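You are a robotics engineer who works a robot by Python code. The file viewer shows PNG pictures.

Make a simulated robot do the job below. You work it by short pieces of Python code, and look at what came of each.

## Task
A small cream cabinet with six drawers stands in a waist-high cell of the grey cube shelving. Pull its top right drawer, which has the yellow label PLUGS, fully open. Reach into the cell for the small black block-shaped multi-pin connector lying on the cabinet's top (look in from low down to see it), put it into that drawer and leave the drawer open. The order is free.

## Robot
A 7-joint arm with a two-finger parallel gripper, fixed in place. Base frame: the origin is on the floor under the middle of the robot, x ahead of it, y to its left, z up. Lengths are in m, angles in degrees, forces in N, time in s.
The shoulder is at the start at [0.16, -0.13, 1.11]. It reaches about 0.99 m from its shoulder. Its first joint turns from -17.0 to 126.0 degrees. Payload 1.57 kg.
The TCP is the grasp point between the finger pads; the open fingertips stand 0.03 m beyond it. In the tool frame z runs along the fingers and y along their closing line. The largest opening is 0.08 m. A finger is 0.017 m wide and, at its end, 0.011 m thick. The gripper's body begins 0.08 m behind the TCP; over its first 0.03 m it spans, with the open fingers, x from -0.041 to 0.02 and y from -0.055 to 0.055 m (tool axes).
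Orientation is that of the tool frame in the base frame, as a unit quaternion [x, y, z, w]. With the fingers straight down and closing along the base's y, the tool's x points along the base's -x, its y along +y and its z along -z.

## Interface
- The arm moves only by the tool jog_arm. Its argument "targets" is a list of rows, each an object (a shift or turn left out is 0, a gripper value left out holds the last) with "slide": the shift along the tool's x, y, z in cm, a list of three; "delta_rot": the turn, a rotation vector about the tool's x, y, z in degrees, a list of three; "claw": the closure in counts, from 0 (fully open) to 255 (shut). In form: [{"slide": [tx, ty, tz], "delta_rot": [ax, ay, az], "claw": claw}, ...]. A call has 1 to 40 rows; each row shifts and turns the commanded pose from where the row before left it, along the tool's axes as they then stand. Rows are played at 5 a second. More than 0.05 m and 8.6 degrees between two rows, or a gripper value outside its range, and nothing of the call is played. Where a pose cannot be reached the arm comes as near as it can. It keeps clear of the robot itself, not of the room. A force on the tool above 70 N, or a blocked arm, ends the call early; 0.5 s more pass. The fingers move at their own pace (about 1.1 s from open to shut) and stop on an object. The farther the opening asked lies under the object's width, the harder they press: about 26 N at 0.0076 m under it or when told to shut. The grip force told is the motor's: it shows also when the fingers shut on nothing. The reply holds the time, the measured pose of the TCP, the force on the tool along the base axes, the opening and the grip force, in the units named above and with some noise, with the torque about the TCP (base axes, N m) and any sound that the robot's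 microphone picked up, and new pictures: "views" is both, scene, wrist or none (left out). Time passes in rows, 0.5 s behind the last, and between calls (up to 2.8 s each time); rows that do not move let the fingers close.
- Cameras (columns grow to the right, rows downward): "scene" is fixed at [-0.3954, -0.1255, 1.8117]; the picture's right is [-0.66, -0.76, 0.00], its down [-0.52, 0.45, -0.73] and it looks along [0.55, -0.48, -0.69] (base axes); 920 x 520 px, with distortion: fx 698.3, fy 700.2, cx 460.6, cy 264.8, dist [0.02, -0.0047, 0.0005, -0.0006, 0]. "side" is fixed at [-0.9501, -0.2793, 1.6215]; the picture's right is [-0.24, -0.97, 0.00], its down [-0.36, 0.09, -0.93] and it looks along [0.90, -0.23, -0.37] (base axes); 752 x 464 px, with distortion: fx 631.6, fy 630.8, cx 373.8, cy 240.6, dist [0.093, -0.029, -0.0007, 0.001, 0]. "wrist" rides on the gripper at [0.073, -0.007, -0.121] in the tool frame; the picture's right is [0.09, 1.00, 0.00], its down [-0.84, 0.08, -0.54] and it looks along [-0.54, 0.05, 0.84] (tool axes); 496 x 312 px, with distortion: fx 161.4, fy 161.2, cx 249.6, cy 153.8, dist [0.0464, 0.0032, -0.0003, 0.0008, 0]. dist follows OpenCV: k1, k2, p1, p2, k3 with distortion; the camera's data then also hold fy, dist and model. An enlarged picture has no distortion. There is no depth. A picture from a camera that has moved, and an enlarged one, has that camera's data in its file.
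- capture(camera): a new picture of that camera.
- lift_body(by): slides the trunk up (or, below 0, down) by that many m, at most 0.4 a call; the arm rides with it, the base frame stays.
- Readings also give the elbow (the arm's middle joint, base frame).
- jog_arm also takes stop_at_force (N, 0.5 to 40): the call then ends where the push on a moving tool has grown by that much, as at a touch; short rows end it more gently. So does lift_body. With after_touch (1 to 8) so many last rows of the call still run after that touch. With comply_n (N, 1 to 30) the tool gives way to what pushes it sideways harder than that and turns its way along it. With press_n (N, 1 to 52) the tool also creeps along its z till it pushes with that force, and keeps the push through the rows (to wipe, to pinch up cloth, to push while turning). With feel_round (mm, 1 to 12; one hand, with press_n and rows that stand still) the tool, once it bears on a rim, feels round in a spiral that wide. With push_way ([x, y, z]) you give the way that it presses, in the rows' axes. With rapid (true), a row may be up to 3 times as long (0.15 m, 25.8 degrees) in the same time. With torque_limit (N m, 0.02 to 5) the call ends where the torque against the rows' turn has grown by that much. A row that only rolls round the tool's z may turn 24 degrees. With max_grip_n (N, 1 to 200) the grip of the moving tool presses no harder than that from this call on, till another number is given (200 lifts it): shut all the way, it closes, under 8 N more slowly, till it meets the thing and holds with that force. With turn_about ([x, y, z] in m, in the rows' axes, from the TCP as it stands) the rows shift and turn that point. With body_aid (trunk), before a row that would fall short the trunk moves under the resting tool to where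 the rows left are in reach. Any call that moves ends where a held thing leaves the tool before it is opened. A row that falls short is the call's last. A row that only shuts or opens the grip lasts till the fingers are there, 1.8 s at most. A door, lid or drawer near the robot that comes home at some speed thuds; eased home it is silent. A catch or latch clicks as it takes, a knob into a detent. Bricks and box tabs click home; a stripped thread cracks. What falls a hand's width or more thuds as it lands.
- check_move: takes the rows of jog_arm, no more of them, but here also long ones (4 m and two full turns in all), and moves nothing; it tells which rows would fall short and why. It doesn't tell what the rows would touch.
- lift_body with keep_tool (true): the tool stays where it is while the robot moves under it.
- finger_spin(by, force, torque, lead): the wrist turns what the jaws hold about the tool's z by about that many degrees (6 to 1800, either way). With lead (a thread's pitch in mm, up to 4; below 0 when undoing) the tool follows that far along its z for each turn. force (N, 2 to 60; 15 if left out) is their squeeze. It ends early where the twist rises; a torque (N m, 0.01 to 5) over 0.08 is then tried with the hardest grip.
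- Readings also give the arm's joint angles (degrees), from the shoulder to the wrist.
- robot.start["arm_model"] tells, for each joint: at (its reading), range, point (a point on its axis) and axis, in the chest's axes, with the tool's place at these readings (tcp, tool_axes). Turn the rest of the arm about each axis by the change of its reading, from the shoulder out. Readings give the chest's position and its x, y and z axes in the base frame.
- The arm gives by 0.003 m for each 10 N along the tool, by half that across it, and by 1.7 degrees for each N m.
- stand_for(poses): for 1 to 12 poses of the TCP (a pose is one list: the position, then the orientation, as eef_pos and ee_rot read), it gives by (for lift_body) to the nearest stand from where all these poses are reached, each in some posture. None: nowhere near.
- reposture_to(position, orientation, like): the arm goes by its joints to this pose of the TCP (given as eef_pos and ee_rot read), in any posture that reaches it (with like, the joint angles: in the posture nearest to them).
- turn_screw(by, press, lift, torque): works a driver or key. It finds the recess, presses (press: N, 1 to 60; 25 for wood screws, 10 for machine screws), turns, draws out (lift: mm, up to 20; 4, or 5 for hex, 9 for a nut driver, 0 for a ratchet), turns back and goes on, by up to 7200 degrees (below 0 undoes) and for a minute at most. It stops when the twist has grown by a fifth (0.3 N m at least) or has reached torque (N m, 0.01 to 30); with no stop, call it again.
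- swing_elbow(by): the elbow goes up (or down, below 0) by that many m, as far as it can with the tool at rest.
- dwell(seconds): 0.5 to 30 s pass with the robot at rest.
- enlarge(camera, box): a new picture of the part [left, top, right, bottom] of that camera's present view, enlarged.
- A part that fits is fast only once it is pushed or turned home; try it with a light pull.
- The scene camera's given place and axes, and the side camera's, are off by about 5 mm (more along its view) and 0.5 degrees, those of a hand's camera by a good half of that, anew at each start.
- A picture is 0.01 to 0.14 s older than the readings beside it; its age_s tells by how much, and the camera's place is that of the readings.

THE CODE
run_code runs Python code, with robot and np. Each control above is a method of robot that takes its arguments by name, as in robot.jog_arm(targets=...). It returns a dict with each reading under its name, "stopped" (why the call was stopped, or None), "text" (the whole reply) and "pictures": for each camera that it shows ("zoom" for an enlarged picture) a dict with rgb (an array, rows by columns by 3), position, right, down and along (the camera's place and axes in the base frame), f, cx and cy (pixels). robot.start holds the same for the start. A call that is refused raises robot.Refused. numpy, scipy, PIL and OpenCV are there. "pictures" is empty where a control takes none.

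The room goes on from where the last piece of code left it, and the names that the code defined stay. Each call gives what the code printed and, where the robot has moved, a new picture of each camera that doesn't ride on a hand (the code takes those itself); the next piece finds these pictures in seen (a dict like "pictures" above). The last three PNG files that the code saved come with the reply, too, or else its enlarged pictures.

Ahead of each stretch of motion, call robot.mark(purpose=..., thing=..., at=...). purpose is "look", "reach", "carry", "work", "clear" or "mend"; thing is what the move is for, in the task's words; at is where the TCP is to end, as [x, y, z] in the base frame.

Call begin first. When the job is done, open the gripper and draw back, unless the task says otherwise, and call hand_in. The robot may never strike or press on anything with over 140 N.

Request:
begin()

```text
The code runs in /workdir/runs/start0.
time: 0.0
eef_pos: [0.5133, -0.0251, 1.2764]
ee_rot: [0.0, 1.0, 0.0, 0.0]
wrist_force: [-1.1, -0.5, -0.5]
moment: [-0.03, -0.01, 0.0]
grip_width: 0.0801
grip_force: 0.0
joint angles: [34.8, -6.6, 46.4, 102.6, 4.8, 82.1, 10.7]
elbow: [0.1584, -0.0937, 1.5124]
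trunk travel left (down, up): [-0.685, 0.105]
chest position: [0.1603, 0.0006, 1.109]
chest axes: [[1.0, 0.0002, -0.0003], [-0.0002, 1.0, -0.0003], [0.0003, 0.0003, 1.0]]
at 0 s; pictures: scene, side
```

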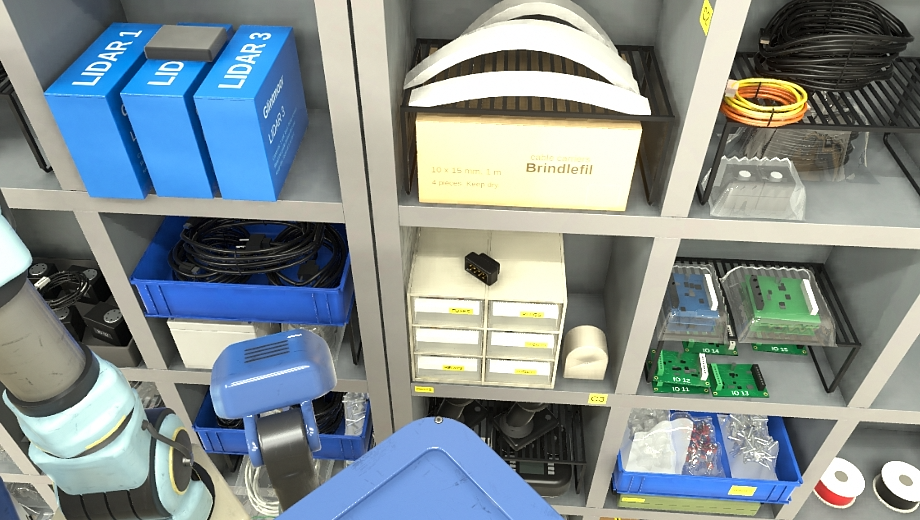

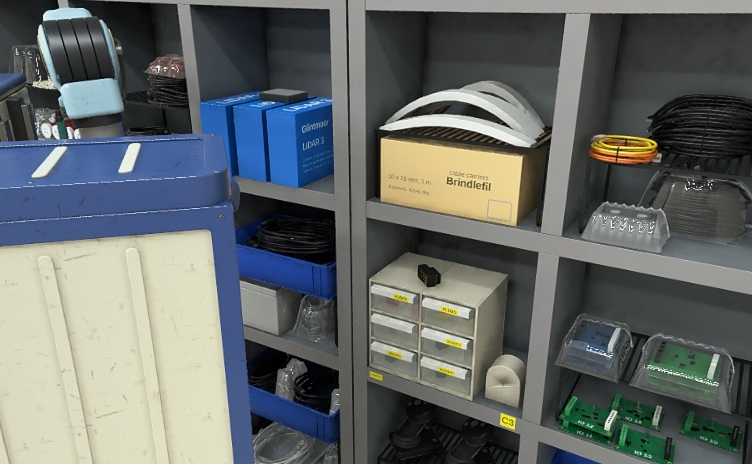

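```python
import json
print({k:(v if k!='pictures' else list(v.keys())) for k,v in robot.start.items()})
from PIL import Image
def save(p,name):
    Image.fromarray(np.asarray(p['rgb']).astype(np.uint8)).save(name)
z1=robot.enlarge(camera='scene',box=[390,215,630,415])['pictures']['zoom']
z2=robot.enlarge(camera='side',box=[355,235,545,425])['pictures']['zoom']
w=robot.capture(camera='wrist')['pictures']
print(w.keys())
save(z1,'z1.png');save(z2,'z2.png');save(w['wrist'],'w.png')
for z in (z1,z2,w['wrist']): print({k:(v if k!='rgb' else v.shape) for k,v in z.items()})
```

```text
{'stopped': None, 'text': 'time: 0.0\neef_pos: [0.5133, -0.0251, 1.2764]\nee_rot: [0.0, 1.0, 0.0, 0.0]\nwrist_force: [-1.1, -0.5, -0.5]\nmoment: [-0.03, -0.01, 0.0]\ngrip_width: 0.0801\ngrip_force: 0.0\njoint angles: [34.8, -6.6, 46.4, 102.6, 4.8, 82.1, 10.7]\nelbow: [0.1584, -0.0937, 1.5124]\ntrunk travel left (down, up): [-0.685, 0.105]\nchest position: [0.1603, 0.0006, 1.109]\nchest axes: [[1.0, 0.0002, -0.0003], [-0.0002, 1.0, -0.0003], [0.0003, 0.0003, 1.0]]', 'time': 0.0, 'eef_pos': [0.5133, -0.0251, 1.2764], 'ee_rot': [0.0, 1.0, 0.0, 0.0], 'wrist_force': [-1.1, -0.5, -0.5], 'moment': [-0.03, -0.01, 0.0], 'grip_width': 0.0801, 'grip_force': 0.0, 'joint angles': [34.8, -6.6, 46.4, 102.6, 4.8, 82.1, 10.7], 'elbow': [0.1584, -0.0937, 1.5124], 'trunk travel left (down, up)': [-0.685, 0.105], 'chest position': [0.1603, 0.0006, 1.109], 'chest axes': [[1.0, 0.0002, -0.0003], [-0.0002, 1.0, -0.0003], [0.0003, 0.0003, 1.0]], 'pictures': ['scene', 'wrist', 'side'], 'arm_model': {'at': [34.83, -6.62, 46.42, 102.57, 4.83, 82.06, 10.71], 'range': [[-15.0, 124.0], [-18.0, 155.0], [-147.0, 147.0], [2.0, 147.0], [-164.0, 164.0], [-115.0, 115.0], [-172.0, 172.0]], 'point': [[-0.0003, -0.1303, -0.0996], [-0.0004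, -0.1303, 0.0004], [-0.0119, -0.1224, 0.1204], [-0.0005, -0.096, 0.4036], [0.1153, -0.0707, 0.4264], [0.3517, -0.0259, 0.3928], [0.3517, -0.0259, 0.3228]], 'axis': [[0.0003, 0.0003, -1.0], [0.5711, 0.8209, 0.0004], [-0.095, 0.0656, 0.9933], [-0.1969, 0.9769, -0.0833], [0.9731, 0.1843, -0.1382], [-0.1861, 0.9825, 0.0001], [0.0, 0.0001, -1.0]], 'slides': [False, False, False, False, False, False, False], 'tcp': [0.3517, -0.0259, 0.1678], 'tool_axes': [[-1.0, -0.0003, 0.0], [-0.0003, 1.0, 0.0001], [0.0, 0.0001, -1.0]]}}
dict_keys(['wrist'])
{'position': array([-0.3954, -0.1255,  1.8117]), 'right': array([-0.6554, -0.7553,  0.    ]), 'down': array([-0.518 ,  0.4496, -0.7277]), 'along': array([ 0.5496, -0.477 , -0.6859]), 'f': 1813.2, 'cx': 331.7, 'cy': 128.9, 'age_s': 0.023, 'rgb': (518, 920, 3)}
{'position': array([-0.9501, -0.2793,  1.6215]), 'right': array([-0.2436, -0.9699,  0.    ]), 'down': array([-0.3595,  0.0903, -0.9288]), 'along': array([ 0.9008, -0.2262, -0.3706]), 'f': 1533.9, 'cx': 192.4, 'cy': 13.6, 'age_s': 0.039, 'rgb': (459, 752, 3)}
{'position': array([ 0.4394, -0.0313,  1.3974]), 'right': array([-9.120e-02,  9.958e-01, -1.000e-04]), 'down': array([0.838 , 0.0768, 0.5403]), 'along': array([ 0.5381,  0.0492, -0.8415]), 'f': 161.4, 'cx': 249.6, 'cy': 153.8, 'fy': 161.2, 'dist': array([ 0.0464,  0.0032, -0.0003,  0.0008,  0.    ]), 'model': 'radial', 'age_s': 0.032, 'rgb': (312, 496, 3)}
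at 0 s; pictures: z1.png, z2.png, w.png
```

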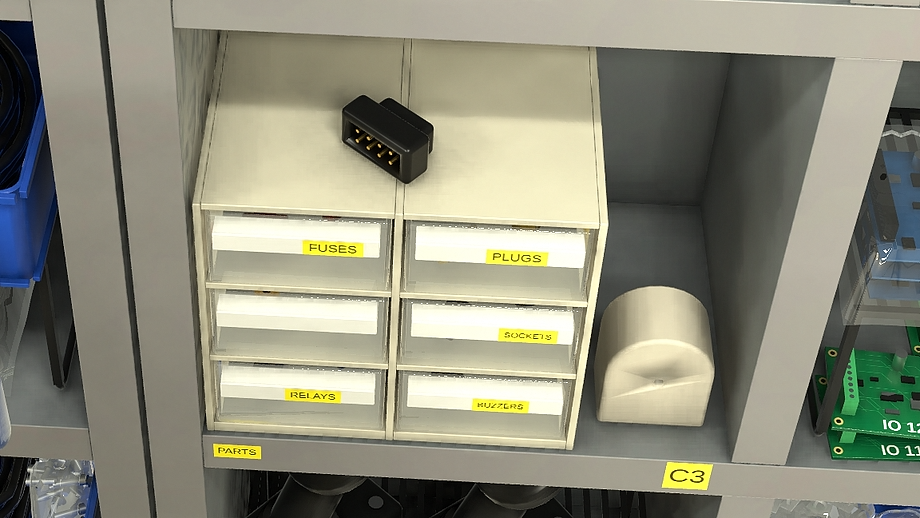

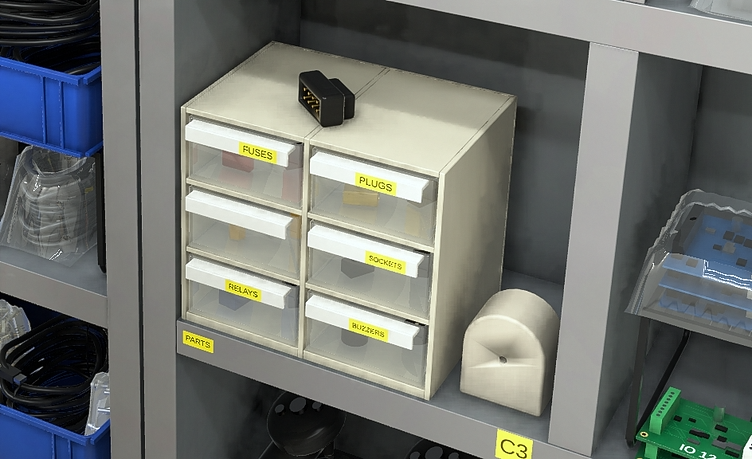

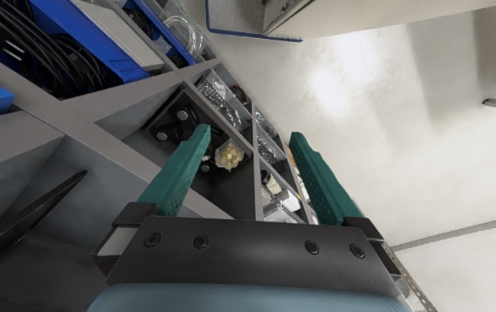

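```python
def ray(p,u,v):
    if 'dist' in p and p.get('dist') is not None:
        import cv2
        K=np.array([[p['f'],0,p['cx']],[0,p.get('fy',p['f']),p['cy']],[0,0,1]])
        x,y=cv2.undistortPoints(np.array([[[u,v]]],float),K,np.array(p['dist'],float))[0,0]
    else:
        x=(u-p['cx'])/p['f'];y=(v-p['cy'])/p.get('fy',p['f'])
    d=np.array(p['along'])+x*np.array(p['right'])+y*np.array(p['down'])
    return np.array(p['position'],float),d/np.linalg.norm(d)
def tri(*obs):
    A=np.zeros((3,3));b=np.zeros(3);R=[]
    for p,u,v in obs:
        o,d=ray(p,u,v);M=np.eye(3)-np.outer(d,d);A+=M;b+=M@o;R.append((o,M))
    X=np.linalg.solve(A,b)
    return X,[float(np.linalg.norm(M@(X-o))) for o,M in R]
def proj(p,X):
    d=np.array(X)-p['position'];x=d@p['right']/(d@p['along']);y=d@p['down']/(d@p['along'])
    if p.get('dist') is not None:
        k1,k2,p1,p2,k3=p['dist'];r2=x*x+y*y;s=1+k1*r2+k2*r2*r2+k3*r2**3
        x,y=x*s+2*p1*x*y+p2*(r2+2*x*x),y*s+p1*(r2+2*y*y)+2*p2*x*y
    return np.array([p['cx']+p['f']*x,p['cy']+p.get('fy',p['f'])*y])
np.set_printoptions(precision=4,suppress=True)
pts={'FTL':((193,204),(181,107)),'FTR':((608,223),(446,172)),'FBR':((573,449),(430,400)),'FBL':((207,430),(182,319)),
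'plugs':((517,258),(376,184)),'fuses':((333,248),(257,153)),'relays':((313,396),(243,292)),'buzz':((500,406),(368,331)),'C3':((687,476),(514,446)),'PARTS':((237,451),(198,342)),'cellTR':((834,58),(590,41)),'cellBR':((731,462),(548,444)),'cellBL':((203,434),(177,320))}
P={}
for k,(a,b) in pts.items():
    P[k],e=tri((z1,*a),(z2,*b));print(k,P[k],e)
z3=robot.enlarge(camera='scene',box=[445,240,585,340])['pictures']['zoom']
z4=robot.enlarge(camera='side',box=[395,255,505,345])['pictures']['zoom']
save(z3,'z3.png');save(z4,'z4.png')
```

```text
FTL [ 0.2228 -0.5587  1.0495] [0.005871618746686625, 0.0058716187466863615]
FTR [ 0.0523 -0.7331  1.0495] [0.006756627137202806, 0.0067566271372027035]
FBR [ 0.0522 -0.7323  0.8332] [0.0070550432106734106, 0.0070550432106735225]
FBL [ 0.2241 -0.5581  0.8331] [0.006973689471215207, 0.006973689471215099]
plugs [ 0.0777 -0.6848  1.0324] [0.0062623176738311305, 0.0062623176738312355]
fuses [ 0.1536 -0.6076  1.033 ] [0.005643907093275749, 0.005643907093275886]
relays [ 0.1627 -0.5991  0.8933] [0.006210750491392937, 0.006210750491392992]
buzz [ 0.0786 -0.6843  0.8929] [0.006385192313052103, 0.00638519231305223]
C3 [-0.0066 -0.7824  0.8199] [0.007667034845842098, 0.007667034845841786]
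PARTS [ 0.2066 -0.569   0.8178] [0.0068279495789641395, 0.006827949578964126]
cellTR [-0.0233 -0.8052  1.1855] [0.0064055110670534305, 0.0064055110670534834]
cellBR [-0.0225 -0.805   0.8302] [0.006603823806128733, 0.006603823806128497]
cellBL [ 0.2226 -0.5533  0.8339] [0.006636107361323838, 0.0066361073613237336]
at 0 s; pictures: z3.png, z4.png
```

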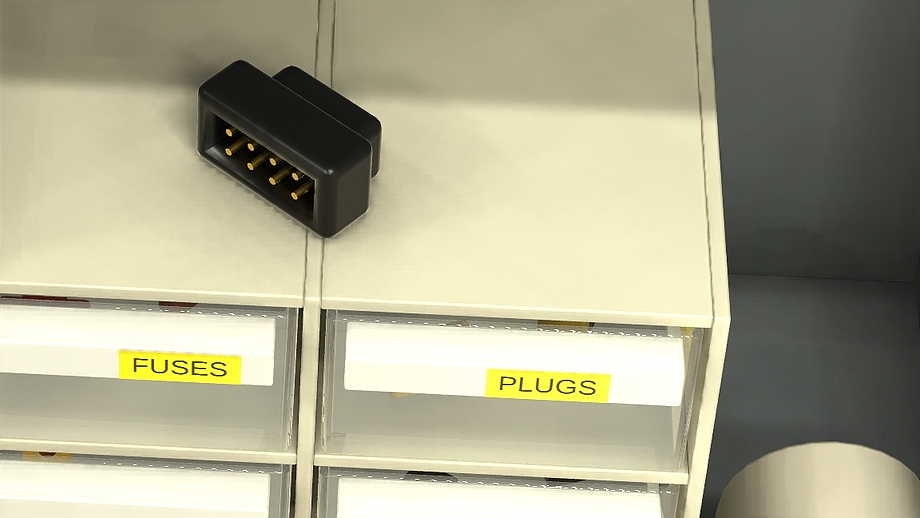

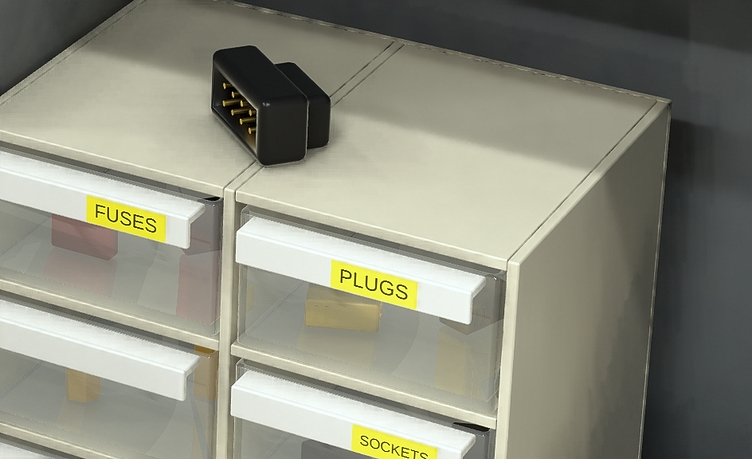

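```python
O=P['FTL'].copy();U=P['FTR']-P['FTL'];U[2]=0;U/=np.linalg.norm(U);Zv=np.array([0,0,1.]);N=np.cross(Zv,U)
print(O,U,N)
def cab(X):d=np.array(X)-O;return np.array([d@U,d@N,d[2]])
def base(c):return O+c[0]*U+c[1]*N+c[2]*Zv
pts2={'FTR':((729,317),(519,263)),'midtop':((313,298),(229,190)),'plugsTL':((487,369),(332,260)),'plugsBR':((608,403),(416,309)),
'hand_frontBL':((345,389),(236,262)),'hand_frontBR':((682,405),(470,324)),'hand_frontTL':((346,357),(236,235)),'hand_frontTR':((684,372),(472,294)),'hand_backTL':((348,321),(252,217)),'hand_backTR':((682,337),(486,277)),
'con_nearbottom':((326,238),(263,166)),'con_neartop':((329,175),(263,103)),'con_leftbot':((199,152),(212,108)),'con_lefttop':((199,89),(214,52)),'con_lefttop2':((241,60),(254,45)),'con_righttop2':((371,146),(308,97)),'con_rightbot2':((368,208),(305,160)),'pin':((229,132),(224,85)),'pin8':((295,196),(251,131)),'back_top_r':((381,122),(330,95)),'back_top_l':((292,66),(293,62))}
for k,(a,b) in pts2.items():
    X,e=tri((z3,*a),(z4,*b));print(k,X,cab(X),np.round(e,4))
for k in P: print(k,cab(P[k]))
def onplane(p,u,v,z):
    o,d=ray(p,u,v);return o+d*(z-o[2])/d[2]
for q in [(519,263),(671,101)]: print(cab(onplane(z4,*q,1.0495)))
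z5=robot.enlarge(camera='side',box=[415,290,485,335])['pictures']['zoom'];save(z5,'z5.png')
z6=robot.enlarge(camera='scene',box=[0,220,560,520])['pictures']['zoom'];save(z6,'z6.png')
```

```text
[ 0.2228 -0.5587  1.0495] [-0.699  -0.7151  0.    ] [ 0.7151 -0.699   0.    ]
FTR [ 0.0529 -0.7329  1.0482] [ 0.2434  0.0003 -0.0013] [0.0061 0.0061]
midtop [ 0.1377 -0.6456  1.0489] [ 0.1217 -0.0002 -0.0006] [0.0059 0.0059]
plugsTL [ 0.0908 -0.6721  1.0381] [ 0.1734 -0.0151 -0.0114] [0.0062 0.0062]
plugsBR [ 0.0647 -0.697   1.0271] [ 0.2095 -0.0164 -0.0224] [0.0062 0.0062]
hand_frontBL [ 0.1199 -0.6431  1.0262] [ 0.1323 -0.0146 -0.0233] [0.0062 0.0062]
hand_frontBR [ 0.0504 -0.7134  1.0261] [ 0.2312 -0.0151 -0.0234] [0.0061 0.0061]
hand_frontTL [ 0.1213 -0.6437  1.0377] [ 0.1318 -0.0131 -0.0118] [0.0055 0.0055]
hand_frontTR [ 0.0523 -0.7145  1.0379] [ 0.2306 -0.0131 -0.0116] [0.0059 0.0059]
hand_backTL [ 0.1303 -0.653   1.0398] [ 0.1322 -0.0002 -0.0097] [0.0058 0.0058]
hand_backTR [ 0.0618 -0.7238  1.0388] [ 0.2306  0.0003 -0.0107] [0.0061 0.0061]
con_nearbottom [ 0.1528 -0.6647  1.0499] [0.1248 0.0241 0.0004] [0.006 0.006]
con_neartop [ 0.1508 -0.663   1.0787] [0.125  0.0215 0.0292] [0.0061 0.0061]
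con_leftbot [ 0.2033 -0.659   1.053 ] [0.0854 0.0562 0.0036] [0.0065 0.0065]
con_lefttop [ 0.2043 -0.6596  1.0779] [0.0852 0.0574 0.0284] [0.0064 0.0064]
con_lefttop2 [ 0.2051 -0.6772  1.0788] [0.0972 0.0701 0.0293] [0.0064 0.0064]
con_righttop2 [ 0.1525 -0.6821  1.0779] [0.1374 0.036  0.0284] [0.0067 0.0067]
con_rightbot2 [ 0.154  -0.6829  1.0498] [0.137  0.0376 0.0003] [0.006 0.006]
pin [ 0.1914 -0.6602  1.0688] [0.0946 0.0485 0.0193] [0.0062 0.0062]
pin8 [ 0.1649 -0.6631  1.0598] [0.1153 0.0316 0.0103] [0.0063 0.0063]
back_top_r [ 0.1616 -0.6948  1.0734] [0.1402 0.0514 0.0239] [0.0067 0.0067]
back_top_l [ 0.1981 -0.6919  1.0725] [0.1126 0.0754 0.023 ] [0.0065 0.0065]
FTL [0. 0. 0.]
FTR [ 0.244 -0.     0.   ]
FBR [ 0.2435 -0.0006 -0.2163]
FBL [-0.0012  0.0005 -0.2164]
plugs [ 0.1917 -0.0156 -0.0171]
fuses [ 0.0834 -0.0153 -0.0165]
relays [ 0.071  -0.0147 -0.1562]
buzz [ 0.1907 -0.0152 -0.1565]
C3 [ 0.3204 -0.0077 -0.2296]
PARTS [ 0.0188 -0.0044 -0.2317]
cellTR [ 0.3484 -0.0037  0.136 ]
cellBR [ 0.3477 -0.0032 -0.2193]
cellBL [-0.0036 -0.0039 -0.2156]
[0.2454 0.008  0.    ]
[0.2464 0.1778 0.    ]
at 0 s; pictures: z5.png, z6.png
```

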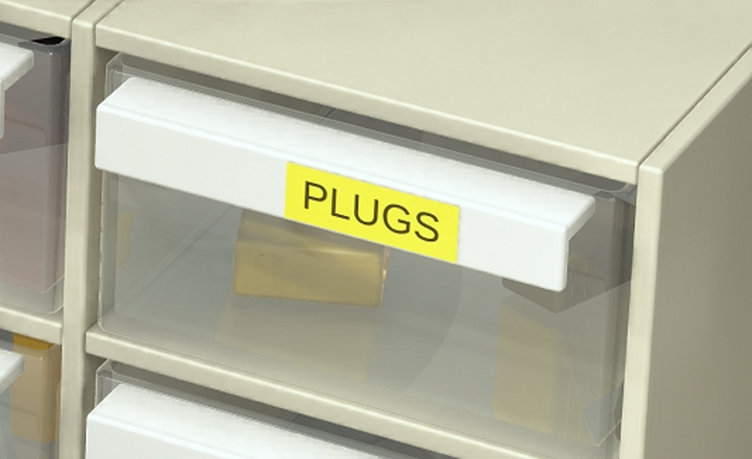

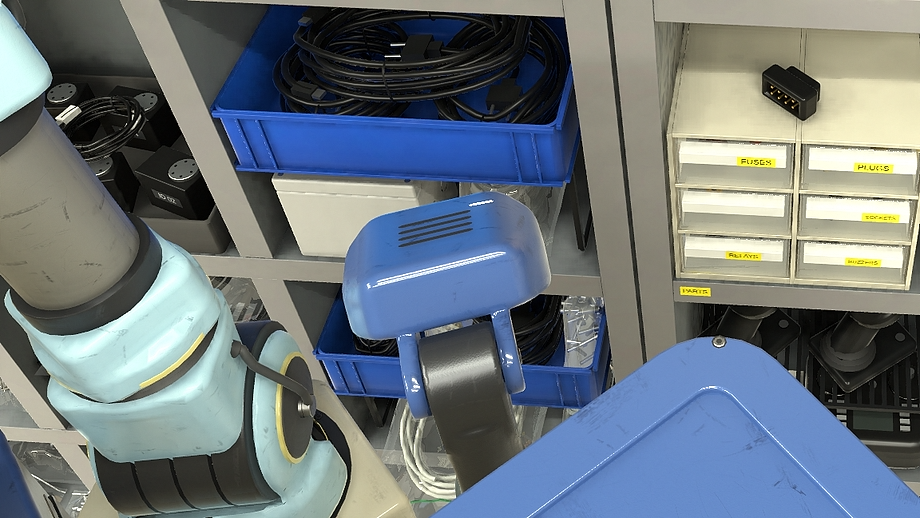

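```python
from scipy.spatial.transform import Rotation as Rot, Slerp
AM=robot.start['arm_model']
def fk(q,chest=np.array([0.1603,0.0006,1.109])):
    R=np.eye(3);t=np.zeros(3);pts=[];axs=[]
    for i in range(7):
        p=np.array(AM['point'][i]);a=np.array(AM['axis'][i]);a=a/np.linalg.norm(a)
        pts.append(R@p+t+chest);axs.append(R@a)
        Ri=Rot.from_rotvec(a*np.radians(q[i]-AM['at'][i])).as_matrix()
        t=R@(p-Ri@p)+t;R=R@Ri
    return R@np.array(AM['tcp'])+t+chest,R@np.array(AM['tool_axes']).T,np.array(pts),np.array(axs)
p,R,J,A=fk(AM['at']);print(p,R);print(np.array([cab(j) for j in J]))
print(fk([0]*7))
S0=robot.start['pictures']['scene'];D0=robot.start['pictures']['side']
print({k:v for k,v in S0.items() if k!='rgb'})
for k,(a,b) in {'bin_FR':((350,293),(328,268)),'lidar3_TFR':((246,102),(299,110)),'lidar1_TFL':((45,93),(200,103)),'lidar3_BFR':((278,201),(299,187)),'box_TL':((416,117),(380,138)),'box_TR':((641,124),(523,155)),'box_BR':((625,211),(516,225)),'shelf_top':((399,206),(366,201))}.items():
    X,e=tri((S0,*a),(D0,*b));print(k,X,cab(X),np.round(e,4))
def toolR(yaw,pitch,roll):
    # yaw from N toward U, pitch down, roll 0 = camera up
    y,p=np.radians([yaw,pitch]);h=np.cos(y)*N+np.sin(y)*U
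    z=np.cos(p)*h-np.sin(p)*Zv;x=np.sin(p)*h+np.cos(p)*Zv
    return np.column_stack([x,np.cross(z,x),z])@Rot.from_euler('z',roll,degrees=True).as_matrix()
def pose(c,R):return list(map(float,base(c)))+list(map(float,Rot.from_matrix(R).as_quat()))
for roll in (90,-90):
    print(roll,toolR(0,0,roll)[:,0]@U,robot.stand_for(poses=[pose([0.181,-0.03,-0.017],toolR(0,0,roll)),pose([0.181,-0.19,-0.017],toolR(0,0,roll))])['text'])
print(robot.stand_for(poses=[pose([0.10,0.03,0.02],toolR(30,20,0)),pose([0.181,-0.07,-0.03],toolR(0,55,0))])['text'])
save(robot.enlarge(camera='side',box=[0,0,376,232])['pictures']['zoom'],'z7.png')
```

```text
[ 0.512  -0.0253  1.2768] [[-1.     -0.0003  0.    ]
 [-0.0003  1.      0.0001]
 [ 0.      0.0001 -1.    ]]
[[-0.2628 -0.3448 -0.0401]
 [-0.2627 -0.3449  0.0599]
 [-0.2604 -0.3586  0.1799]
 [-0.2872 -0.3689  0.4631]
 [-0.3862 -0.3038  0.4859]
 [-0.5835 -0.1661  0.4523]
 [-0.5835 -0.1661  0.3823]]
(array([ 0.1595, -0.1301,  2.0943]), array([[ 1.    ,  0.    , -0.0005],
       [-0.    ,  1.    , -0.0004],
       [ 0.0005,  0.0004,  1.    ]]), array([[ 0.16  , -0.1297,  1.0094],
       [ 0.1599, -0.1297,  1.1094],
       [ 0.1598, -0.1298,  1.2302],
       [ 0.1989, -0.13  ,  1.5122],
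       [ 0.1597, -0.13  ,  1.6264],
       [ 0.1596, -0.13  ,  1.8693],
       [ 0.1596, -0.1301,  1.9393]]), array([[ 0.0003,  0.0003, -1.    ],
       [-0.0001,  1.    ,  0.0003],
       [-0.0004, -0.0003,  1.    ],
       [ 0.    ,  1.    ,  0.0003],
       [-0.0004, -0.0004,  1.    ],
       [ 0.    ,  1.    ,  0.0004],
       [-0.0005, -0.0004,  1.    ]]))
{'position': array([-0.3954, -0.1255,  1.8117]), 'right': array([-0.6554, -0.7553,  0.    ]), 'down': array([-0.518 ,  0.4496, -0.7277]), 'along': array([ 0.5496, -0.477 , -0.6859]), 'f': 698.3, 'cx': 460.6, 'cy': 264.8, 'fy': 700.2, 'dist': array([ 0.02  , -0.0047,  0.0005, -0.0006,  0.    ]), 'model': 'radial', 'age_s': 0.023}
bin_FR [ 0.2639 -0.4814  1.0677] [-0.0839 -0.0246  0.0182] [0.0026 0.0026]
lidar3_TFR [ 0.341  -0.4344  1.3824] [-0.1715 -0.0024  0.3329] [0.0153 0.0153]
lidar1_TFL [ 0.507  -0.2492  1.382 ] [-0.4199 -0.0131  0.3325] [0.0047 0.0047]
lidar3_BFR [ 0.3298 -0.4333  1.2295] [-0.1644 -0.0112  0.18  ] [0.0057 0.0057]
box_TL [ 0.2112 -0.581   1.3526] [0.0241 0.0073 0.3031] [0.0028 0.0028]
box_TR [ 0.0205 -0.7831  1.3512] [0.3019 0.0123 0.3017] [0.0043 0.0043]
box_BR [ 0.012  -0.776   1.2258] [0.3028 0.0011 0.1763] [0.0064 0.0064]
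shelf_top [ 0.2197 -0.553   1.2242] [-0.0018 -0.0062  0.1747] [0.0049 0.0049]
90 1.0 by: 0.0
-90 -1.0 by: 0.0
by: 0.0
at 0 s; pictures: scene, side, z7.png
```

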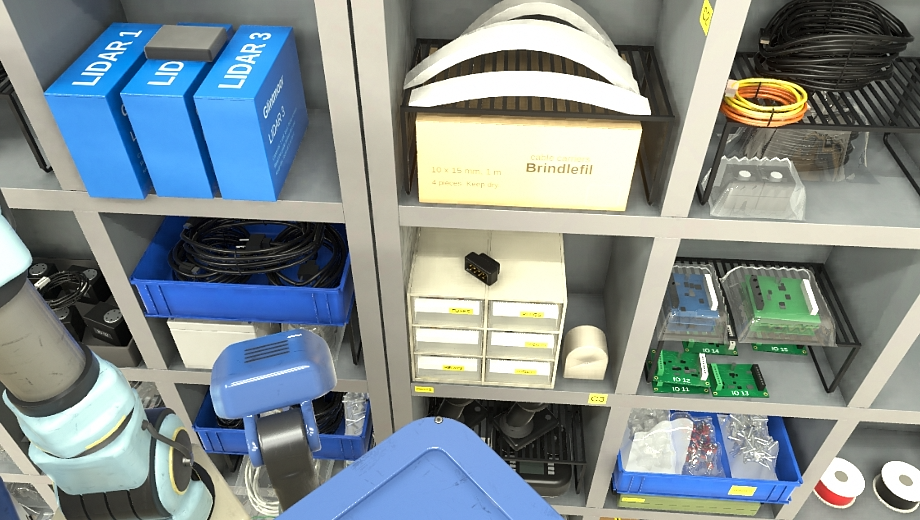

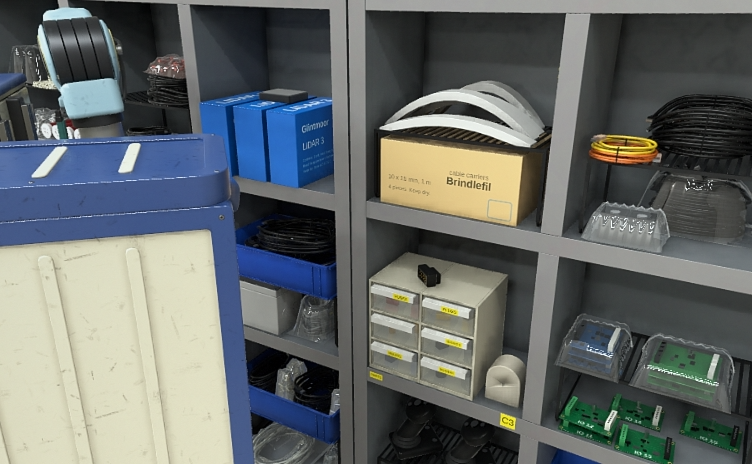

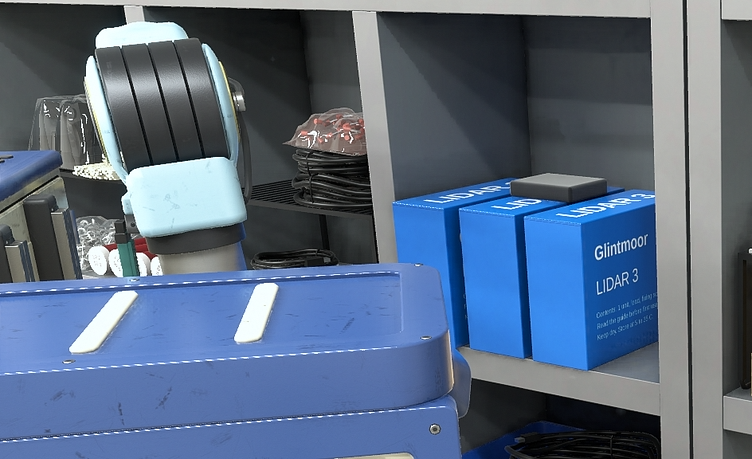

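```python
from scipy.optimize import least_squares
RNG=np.array(AM['range'])
CH=np.array([0.1603,0.0006,1.109])
def ikstep(q,pt,Rt,chest=CH,it=30):
    q=np.array(q,float)
    for _ in range(it):
        p,R,J,A=fk(q,chest)
        e=np.r_[pt-p,0.3*Rot.from_matrix(Rt@R.T).as_rotvec()]
        if np.linalg.norm(e)<2e-4:break
        Jm=np.vstack([np.cross(A,p-J).T,0.3*A.T])
        free=np.ones(7,bool)
        for k in range(3):
            Jf=Jm*free
            dq=np.degrees(Jf.T@np.linalg.solve(Jf@Jf.T+1e-4*np.eye(6),e))
            bad=((q+dq<RNG[:,0])&(q<=RNG[:,0]+1e-6))|((q+dq>RNG[:,1])&(q>=RNG[:,1]-1e-6))
            if not bad.any():break
            free&=~bad
        dq*=min(1,10/max(1e-9,abs(dq).max()))
        q=np.clip(q+dq,RNG[:,0],RNG[:,1])
    return q,np.linalg.norm(e)
rs=np.random.RandomState(0)
def sols(c,R,n=25):
    out=[]
    for i in range(n):
        q0=np.array([rs.uniform(60,124),rs.uniform(0,60),rs.uniform(-40,40),110,rs.uniform(-160,160),rs.uniform(-100,100),rs.uniform(-170,170)])
        q,e=ikstep(q0,base(c),R,it=80)
        if e<1e-3:out.append(q)
    return out
for name,c,R in [('h+90',[0.181,-0.03,-0.017],toolR(0,0,90)),('h-90',[0.181,-0.03,-0.017],toolR(0,0,-90)),('p+90',[0.181,-0.19,-0.017],toolR(0,0,90)),('p-90',[0.181,-0.19,-0.017],toolR(0,0,-90)),('c0',[0.10,0.03,0.02],toolR(33,20,0)),('c180',[0.10,0.03,0.02],toolR(33,30,180)),('d0',[0.181,-0.07,-0.03],toolR(0,55,0)),('d180',[0.181,-0.07,-0.03],toolR(0,55,180))]:
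    print(name)
    for q in sols(c,R,14)[:6]:print('  ',np.round(q),np.round(cab(fk(q)[2][3]),2))
```

```text
h+90
   [  90.   55.  -41.  118.  -62. -115.  -64.] [ 0.   -0.12  0.27]
   [124.  45.   1. 118. 101.  86. 106.] [ 0.05 -0.29  0.31]
   [124.  45.   1. 118. 101.  86. 106.] [ 0.05 -0.29  0.31]
   [  77.  138. -119.  118.   62. -115.   44.] [-0.08 -0.12 -0.22]
   [121.  45.  -2. 118. -78. -88. -74.] [ 0.04 -0.27  0.31]
   [123.  45.  -0. 118. -79. -87. -74.] [ 0.05 -0.28  0.31]
h-90
   [124.  45.   1. 118. -79. -86. 106.] [ 0.05 -0.29  0.31]
   [124.  45.   1. 118. 101.  86. -74.] [ 0.05 -0.29  0.31]
   [124.  45.   1. 118. 101.  86. -74.] [ 0.05 -0.29  0.31]
   [115.  46.  -9. 118. 104.  93. -73.] [ 0.04 -0.25  0.31]
   [124.  45.   1. 118. 101.  86. -74.] [ 0.05 -0.29  0.31]
   [124.  45.   1. 118. -79. -86. 106.] [ 0.05 -0.29  0.31]
p+90
   [ 124.   48.  -24.  119.  -91. -108.  -76.] [ 0.06 -0.3   0.3 ]
   [ 124.   48.  -24.  119.  -91. -108.  -76.] [ 0.06 -0.3   0.3 ]
   [ 124.   48.  -24.  119.  -91. -108.  -76.] [ 0.06 -0.3   0.3 ]
   [ 124.   48.  -24.  119.  -91. -108.  -76.] [ 0.06 -0.3   0.3 ]
   [124.  48. -24. 119.  89. 108. 104.] [ 0.06 -0.3   0.3 ]
   [ 124.   48.  -24.  119.  -91. -108.  -76.] [ 0.06 -0.3   0.3 ]
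p-90
   [ 124.   48.  -24.  119.  -91. -108.  104.] [ 0.06 -0.3   0.3 ]
   [ 124.   48.  -24.  119.  -91. -108.  104.] [ 0.06 -0.3   0.3 ]
   [ 124.   48.  -24.  119.  -91. -108.  104.] [ 0.06 -0.3   0.3 ]
   [ 109.  147. -137.  119.  -92.  115.   56.] [-0.03 -0.27 -0.26]
   [ 109.  147. -137.  119.  -92.  115.   56.] [-0.03 -0.27 -0.26]
   [ 109.  147. -137.  119.   88. -115. -124.] [-0.03 -0.27 -0.26]
c0
   [  79.   21.  -19.  143.  -25.  -56. -166.] [-0.15 -0.21  0.42]
   [121.  22.  29. 143. 164.  50.  -6.] [-0.09 -0.29  0.42]
   [  73.   21.  -25.  143.  -26.  -57. -163.] [-0.16 -0.2   0.42]
   [  74.   21.  -24.  143.  -25.  -57. -164.] [-0.16 -0.2   0.42]
c180
   [112.  16.  19. 139. -21. -34.   5.] [-0.13 -0.28  0.44]
   [113.  16.  20. 139. -20. -34.   4.] [-0.13 -0.28  0.44]
   [124.  18.  32. 139. -16. -33.  -3.] [-0.12 -0.3   0.43]
   [  86.   15.  -10.  139.  151.   38. -163.] [-0.16 -0.24  0.44]
   [116.  16.  23. 139. -19. -34.   3.] [-0.13 -0.28  0.44]
   [ 76.  16. -21. 139. -31. -39.  21.] [-0.17 -0.23  0.44]
d0
   [ 124.   26.    9.  115. -130.  -39. -111.] [-0.06 -0.3   0.4 ]
   [111.  26.  -6. 115.  58.  44.  63.] [-0.07 -0.27  0.41]
   [122.  26.   7. 115.  52.  39.  68.] [-0.06 -0.29  0.41]
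   [123.  26.   9. 115.  51.  39.  68.] [-0.06 -0.3   0.4 ]
   [  80.   34.  -47.  115. -106.  -61. -127.] [-0.1  -0.16  0.38]
   [108.  26. -11. 115.  60.  45.  62.] [-0.07 -0.26  0.4 ]
d180
   [ 119.   26.    4.  115.   53.   41. -114.] [-0.06 -0.29  0.41]
   [ 121.   26.    7.  115. -128.  -40.   67.] [-0.06 -0.29  0.41]
   [ 124.   26.   10.  115. -130.  -39.   69.] [-0.06 -0.3   0.4 ]
   [ 112.   26.   -5.  115.   57.   43. -117.] [-0.07 -0.27  0.41]
   [ 124.   26.    9.  115.   50.   39. -112.] [-0.06 -0.3   0.4 ]
   [ 118.   26.    2.  115.   54.   41. -114.] [-0.06 -0.28  0.41]
at 0 s; pictures: none, as the robot has not moved
```

```python
import cv2
from scipy.interpolate import CubicSpline, PchipInterpolator
def overlay(p,segs,name,scale=2):
    im=cv2.resize(np.asarray(p['rgb']).astype(np.uint8),None,fx=scale,fy=scale,interpolation=cv2.INTER_CUBIC).copy()
    for a,b in segs:
        pr=None
        for t in np.linspace(0,1,40):
            X=base(np.array(a)*(1-t)+np.array(b)*t);d=X-p['position']
            if d@p['along']<0.4*np.linalg.norm(d):pr=None;continue
            q=tuple(int(v) for v in np.round((proj(p,X)+0.5)*scale-0.5))
            if pr:cv2.line(im,pr,q,(255,0,0),1)
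            pr=q
    Image.fromarray(im).save(name)
overlay(w['wrist'],[([-1.2,-0.004,z],[0.4,-0.004,z]) for z in (0.175,0.136,-0.217,-0.255,-1.0495)]+[([u,-0.004,0.3],[u,-0.004,-1.0]) for u in (-0.004,-0.435)],'wo.png')
def rows_from(p0,R0,poses,claws=None):
    rows=[];p,R=np.array(p0),R0
    for i,(pn,Rn) in enumerate(poses):
        r={'slide':[float(v) for v in R.T@(pn-p)*100],'delta_rot':[float(v) for v in np.degrees(Rot.from_matrix(R.T@Rn).as_rotvec())]}
        if claws is not None and claws[i] is not None:r['claw']=int(claws[i])
        rows.append(r);p,R=pn,Rn
    return rows
cur_p=np.array(robot.start['eef_pos']);cur_R=Rot.from_quat(robot.start['ee_rot']).as_matrix()
def jpath(Q,n,chest=CH):
    Q=np.array(Q,float);s=np.r_[0,np.cumsum(np.linalg.norm(np.diff(Q,axis=0),axis=1))];f=PchipInterpolator(s/s[-1],Q)
    qs=f(np.linspace(0,1,n+1)[1:]);return qs,[(fk(q,chest)[0],Rot.from_matrix(fk(q,chest)[1]).as_matrix()) for q in qs]
qh,_=ikstep([124,45,1,118,101,86,-74],base([0.181,-0.10,-0.017]),toolR(0,0,-90));print(qh)
qs,ps=jpath([AM['at'],[50,-16,6,144,0,52,0],[90,-5,0,144,30,50,-20],qh],36)
print(robot.check_move(targets=rows_from(cur_p,cur_R,ps)))
for dz in (0.15,0.25,0.35):
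    qh2,_=ikstep([124,45,1,118,101,86,-74],base([0.181,-0.10,-0.017+dz]),toolR(0,0,-90));print(qh2)
    qs,ps=jpath([AM['at'],[50,-16,6,144,0,52,0],[90,-10,0,135,30,60,-20],qh2],36)
    print(robot.check_move(targets=rows_from(cur_p,cur_R,ps))['text'])
```

```text
[124.      45.4102  -9.398  119.7387  95.3606  95.4523 -74.302 ]
{'stopped': None, 'text': 'every row is in reach', 'every row is in reach': '', 'pictures': {}}
[124.      26.0109  -9.402  119.8609  93.8721  92.3221 -55.4374]
every row is in reach
[124.      16.0831  -9.1176 114.8126  92.9367  90.4473 -40.672 ]
every row is in reach
[124.       9.539   -8.7961 105.9262  92.0188  89.1197 -25.3667]
every row is in reach
at 0 s; pictures: scene, side, wo.png
```

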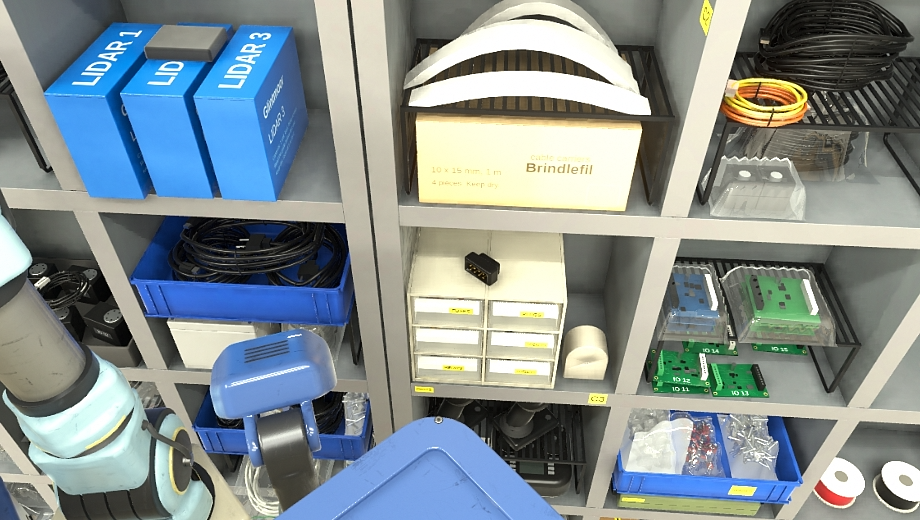

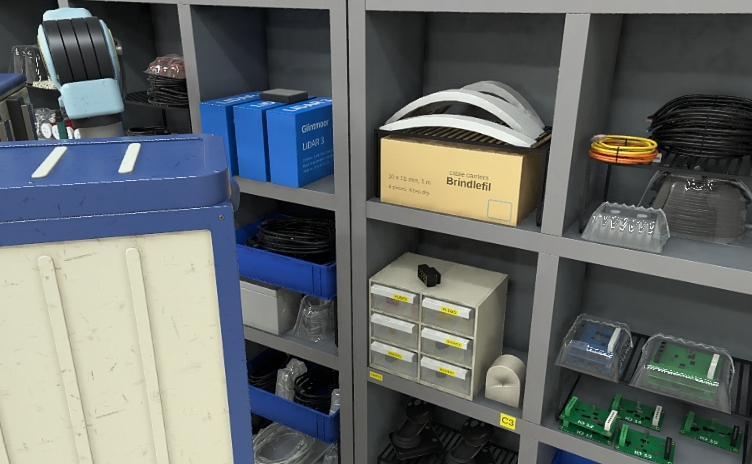

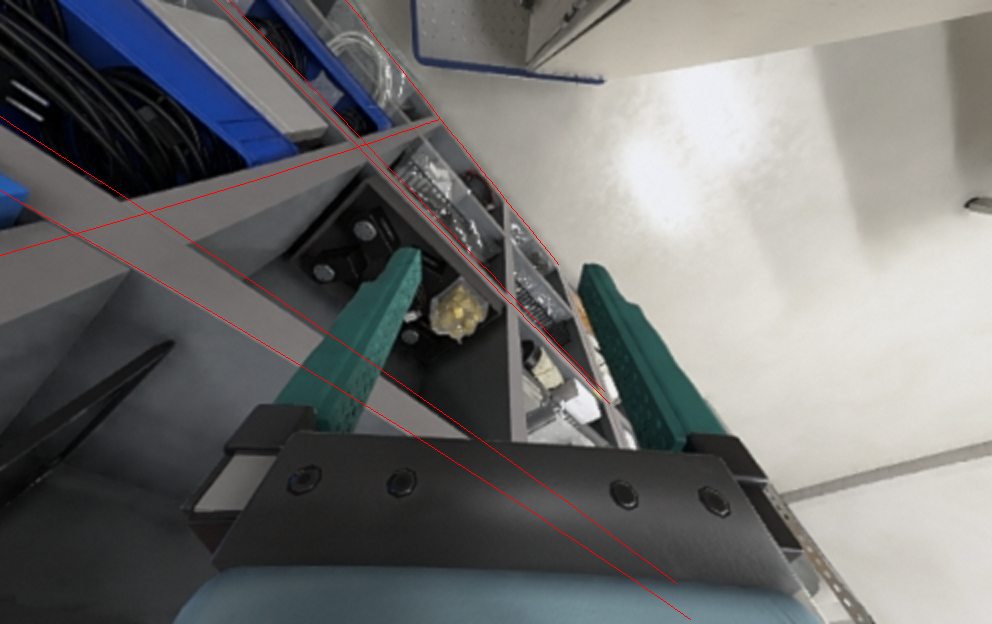

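```python
za=robot.enlarge(camera='side',box=[180,150,310,230])['pictures']['zoom'];save(za,'za.png')
zb=robot.enlarge(camera='scene',box=[90,310,460,520])['pictures']['zoom'];save(zb,'zb.png')
def lin(p0,R0,p1,R1,n):
    s=Slerp([0,1],Rot.from_matrix([R0,R1]));return [(p0+(p1-p0)*t,s(t).as_matrix()) for t in np.linspace(0,1,n+1)[1:]]
o,d=ray(S0,272,372)
for t in (0.5,0.6,0.65,0.7,0.8):
    X=o+d*t;print(t,X,cab(X),proj(D0,X))
# probe with the tool from above
Rdown=toolR(90,90,180)
pA=np.array([0.45,-0.35,1.5]);pB=np.array([0.1,-0.5,1.55])
for X in ([0.0,-0.27,1.30],[0.0,-0.33,1.10],[0.05,-0.35,1.10],[-0.1,-0.3,1.2]):
    X=np.array(X)
    ps=lin(cur_p,cur_R,pA,toolR(0,90,180),2)+lin(pA,toolR(0,90,180),np.array([0.1,-0.55,X[2]]),Rdown,3)+lin(np.array([0.1,-0.55,X[2]]),Rdown,X,Rdown,10)
    print(X,robot.check_move(targets=rows_from(cur_p,cur_R,ps))['text'])
```

```text
0.5 [-0.0863 -0.2234  1.431 ] [-0.0236 -0.4555  0.3815] [171.7868 142.5095]
0.6 [-0.0245 -0.2429  1.3549] [-0.0529 -0.3976  0.3054] [194.3527 184.2986]
0.65 [ 0.0064 -0.2527  1.3168] [-0.0675 -0.3687  0.2673] [204.005  202.2419]
0.7 [ 0.0373 -0.2625  1.2788] [-0.0821 -0.3397  0.2293] [212.7744 218.582 ]
0.8 [ 0.0991 -0.2821  1.2026] [-0.1113 -0.2818  0.1531] [228.1179 247.2628]
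[ 0.   -0.27  1.3 ] would fall short: row 2, 3, 13, 14, 15 (row 2: joint 6 at its end (1 is at the shoulder); short by 0.04 m and 4.0 degrees; no clear posture reaches the last pose from here; with body_aid the robot looks for a place from which the rows are in reach)
[ 0.   -0.33  1.1 ] would fall short: row 2, 14, 15 (row 2: joint 6 at its end (1 is at the shoulder); short by 0.04 m and 4.0 degrees; the last pose is in reach with the trunk moved by 0.05 m; with body_aid the robot looks for a place from which the rows are in reach)
[ 0.05 -0.35  1.1 ] would fall short: row 2 (row 2: joint 6 at its end (1 is at the shoulder); short by 0.04 m and 4.0 degrees; another posture of the arm reaches the last pose; with body_aid the robot looks for a place from which the rows are in reach)
[-0.1 -0.3  1.2] would fall short: row 2, 13, 14, 15 (row 2: joint 6 at its end (1 is at the shoulder); short by 0.04 m and 4.0 degrees; the last pose is in reach with the trunk moved by -0.1 m; with body_aid the robot looks for a place from which the rows are in reach)
at 0 s; pictures: scene, side, za.png, zb.png
```

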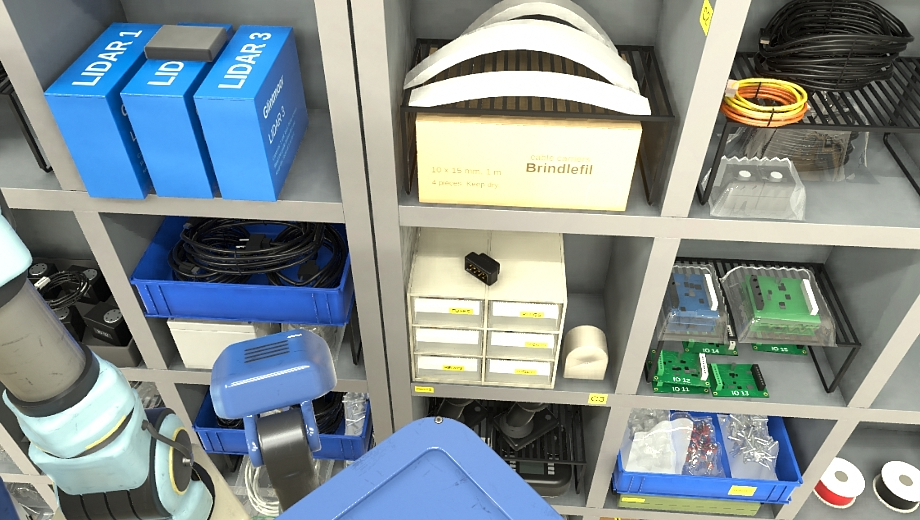

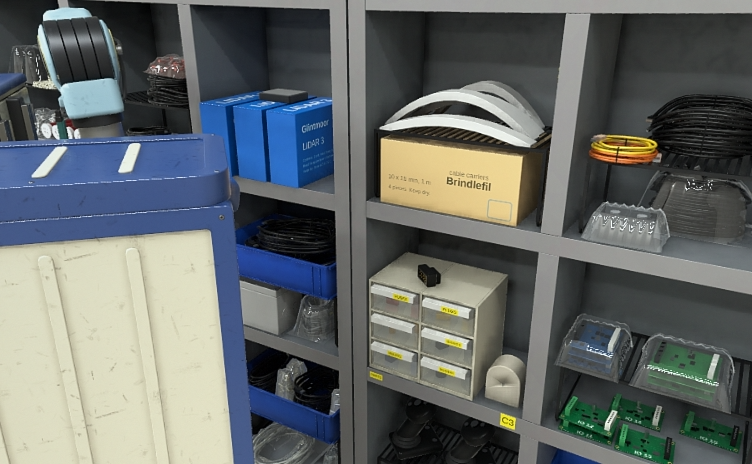

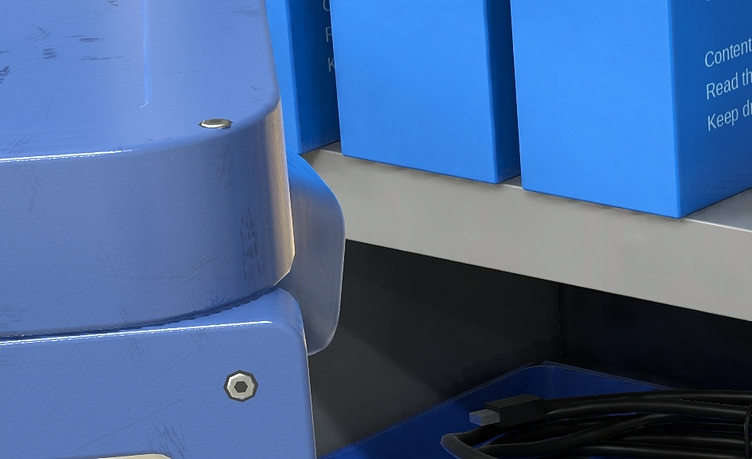

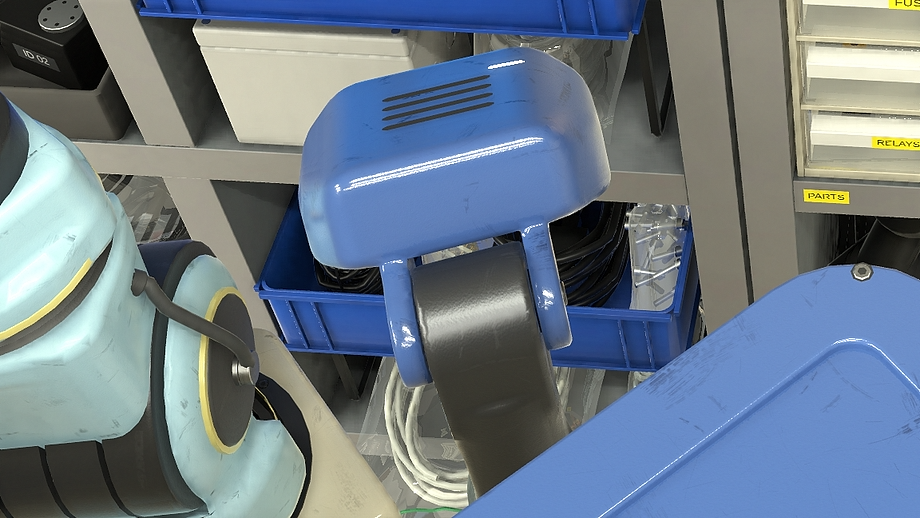

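```python
def W(c,y,p,r):return (base(c),toolR(y,p,r))
def chain(start,wps):
    out=[];p,R=start
    for (p1,R1),n in wps:
        out+=lin(p,R,p1,R1,n);p,R=p1,R1
    return out
for roll in (-90,90):
  for yaw in (0,10):
    for pitch in (0,10):
        qh,_=ikstep([110,45,-15,118,101,86,-74 if roll<0 else 106],base([0.181,-0.10,-0.017]),toolR(yaw,pitch,roll))
        qs,ps=jpath([AM['at'],[50,-16,6,144,0,52,0 if roll<0 else 30],[90,-5,0,144,30,50,-20 if roll<0 else 60],qh],14)
        ps2=ps+chain(ps[-1],[(W([0.181,-0.03,-0.017],yaw,pitch,roll),2),(W([0.181,-0.23,-0.017],yaw,pitch,roll),20)])
        print(roll,yaw,pitch,robot.check_move(targets=rows_from(cur_p,cur_R,ps2))['text'])
for n in (-0.17,-0.19,-0.21,-0.23):
    print(n,robot.stand_for(poses=[pose([0.181,n,-0.017],toolR(0,0,-90))])['text'])
print(robot.stand_for(poses=[pose([0.181,-0.19,-0.017],toolR(0,0,-90)),pose([0.04,-0.06,0.04],toolR(33,30,180))])['text'])
```

```text
-90 0 0 would fall short: row 36 (row 36: the arm would meet the robot's body; short by 0.004 m and 0.0 degrees; the last pose is in reach with the trunk moved by -0.2 m; with body_aid the robot looks for a place from which the rows are in reach)
-90 0 10 every row is in reach
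-90 10 0 every row is in reach
-90 10 10 every row is in reach
90 0 0 would fall short: row 36 (row 36: the arm would meet the robot's body; short by 0.004 m and 0.0 degrees; the last pose is in reach with the trunk moved by -0.2 m; with body_aid the robot looks for a place from which the rows are in reach)
90 0 10 every row is in reach
90 10 0 every row is in reach
90 10 10 every row is in reach
-0.17 by: 0.0
-0.19 by: 0.0
-0.21 by: 0.0
-0.23 by: -0.2
by: -0.1
at 0 s; pictures: scene, side
```

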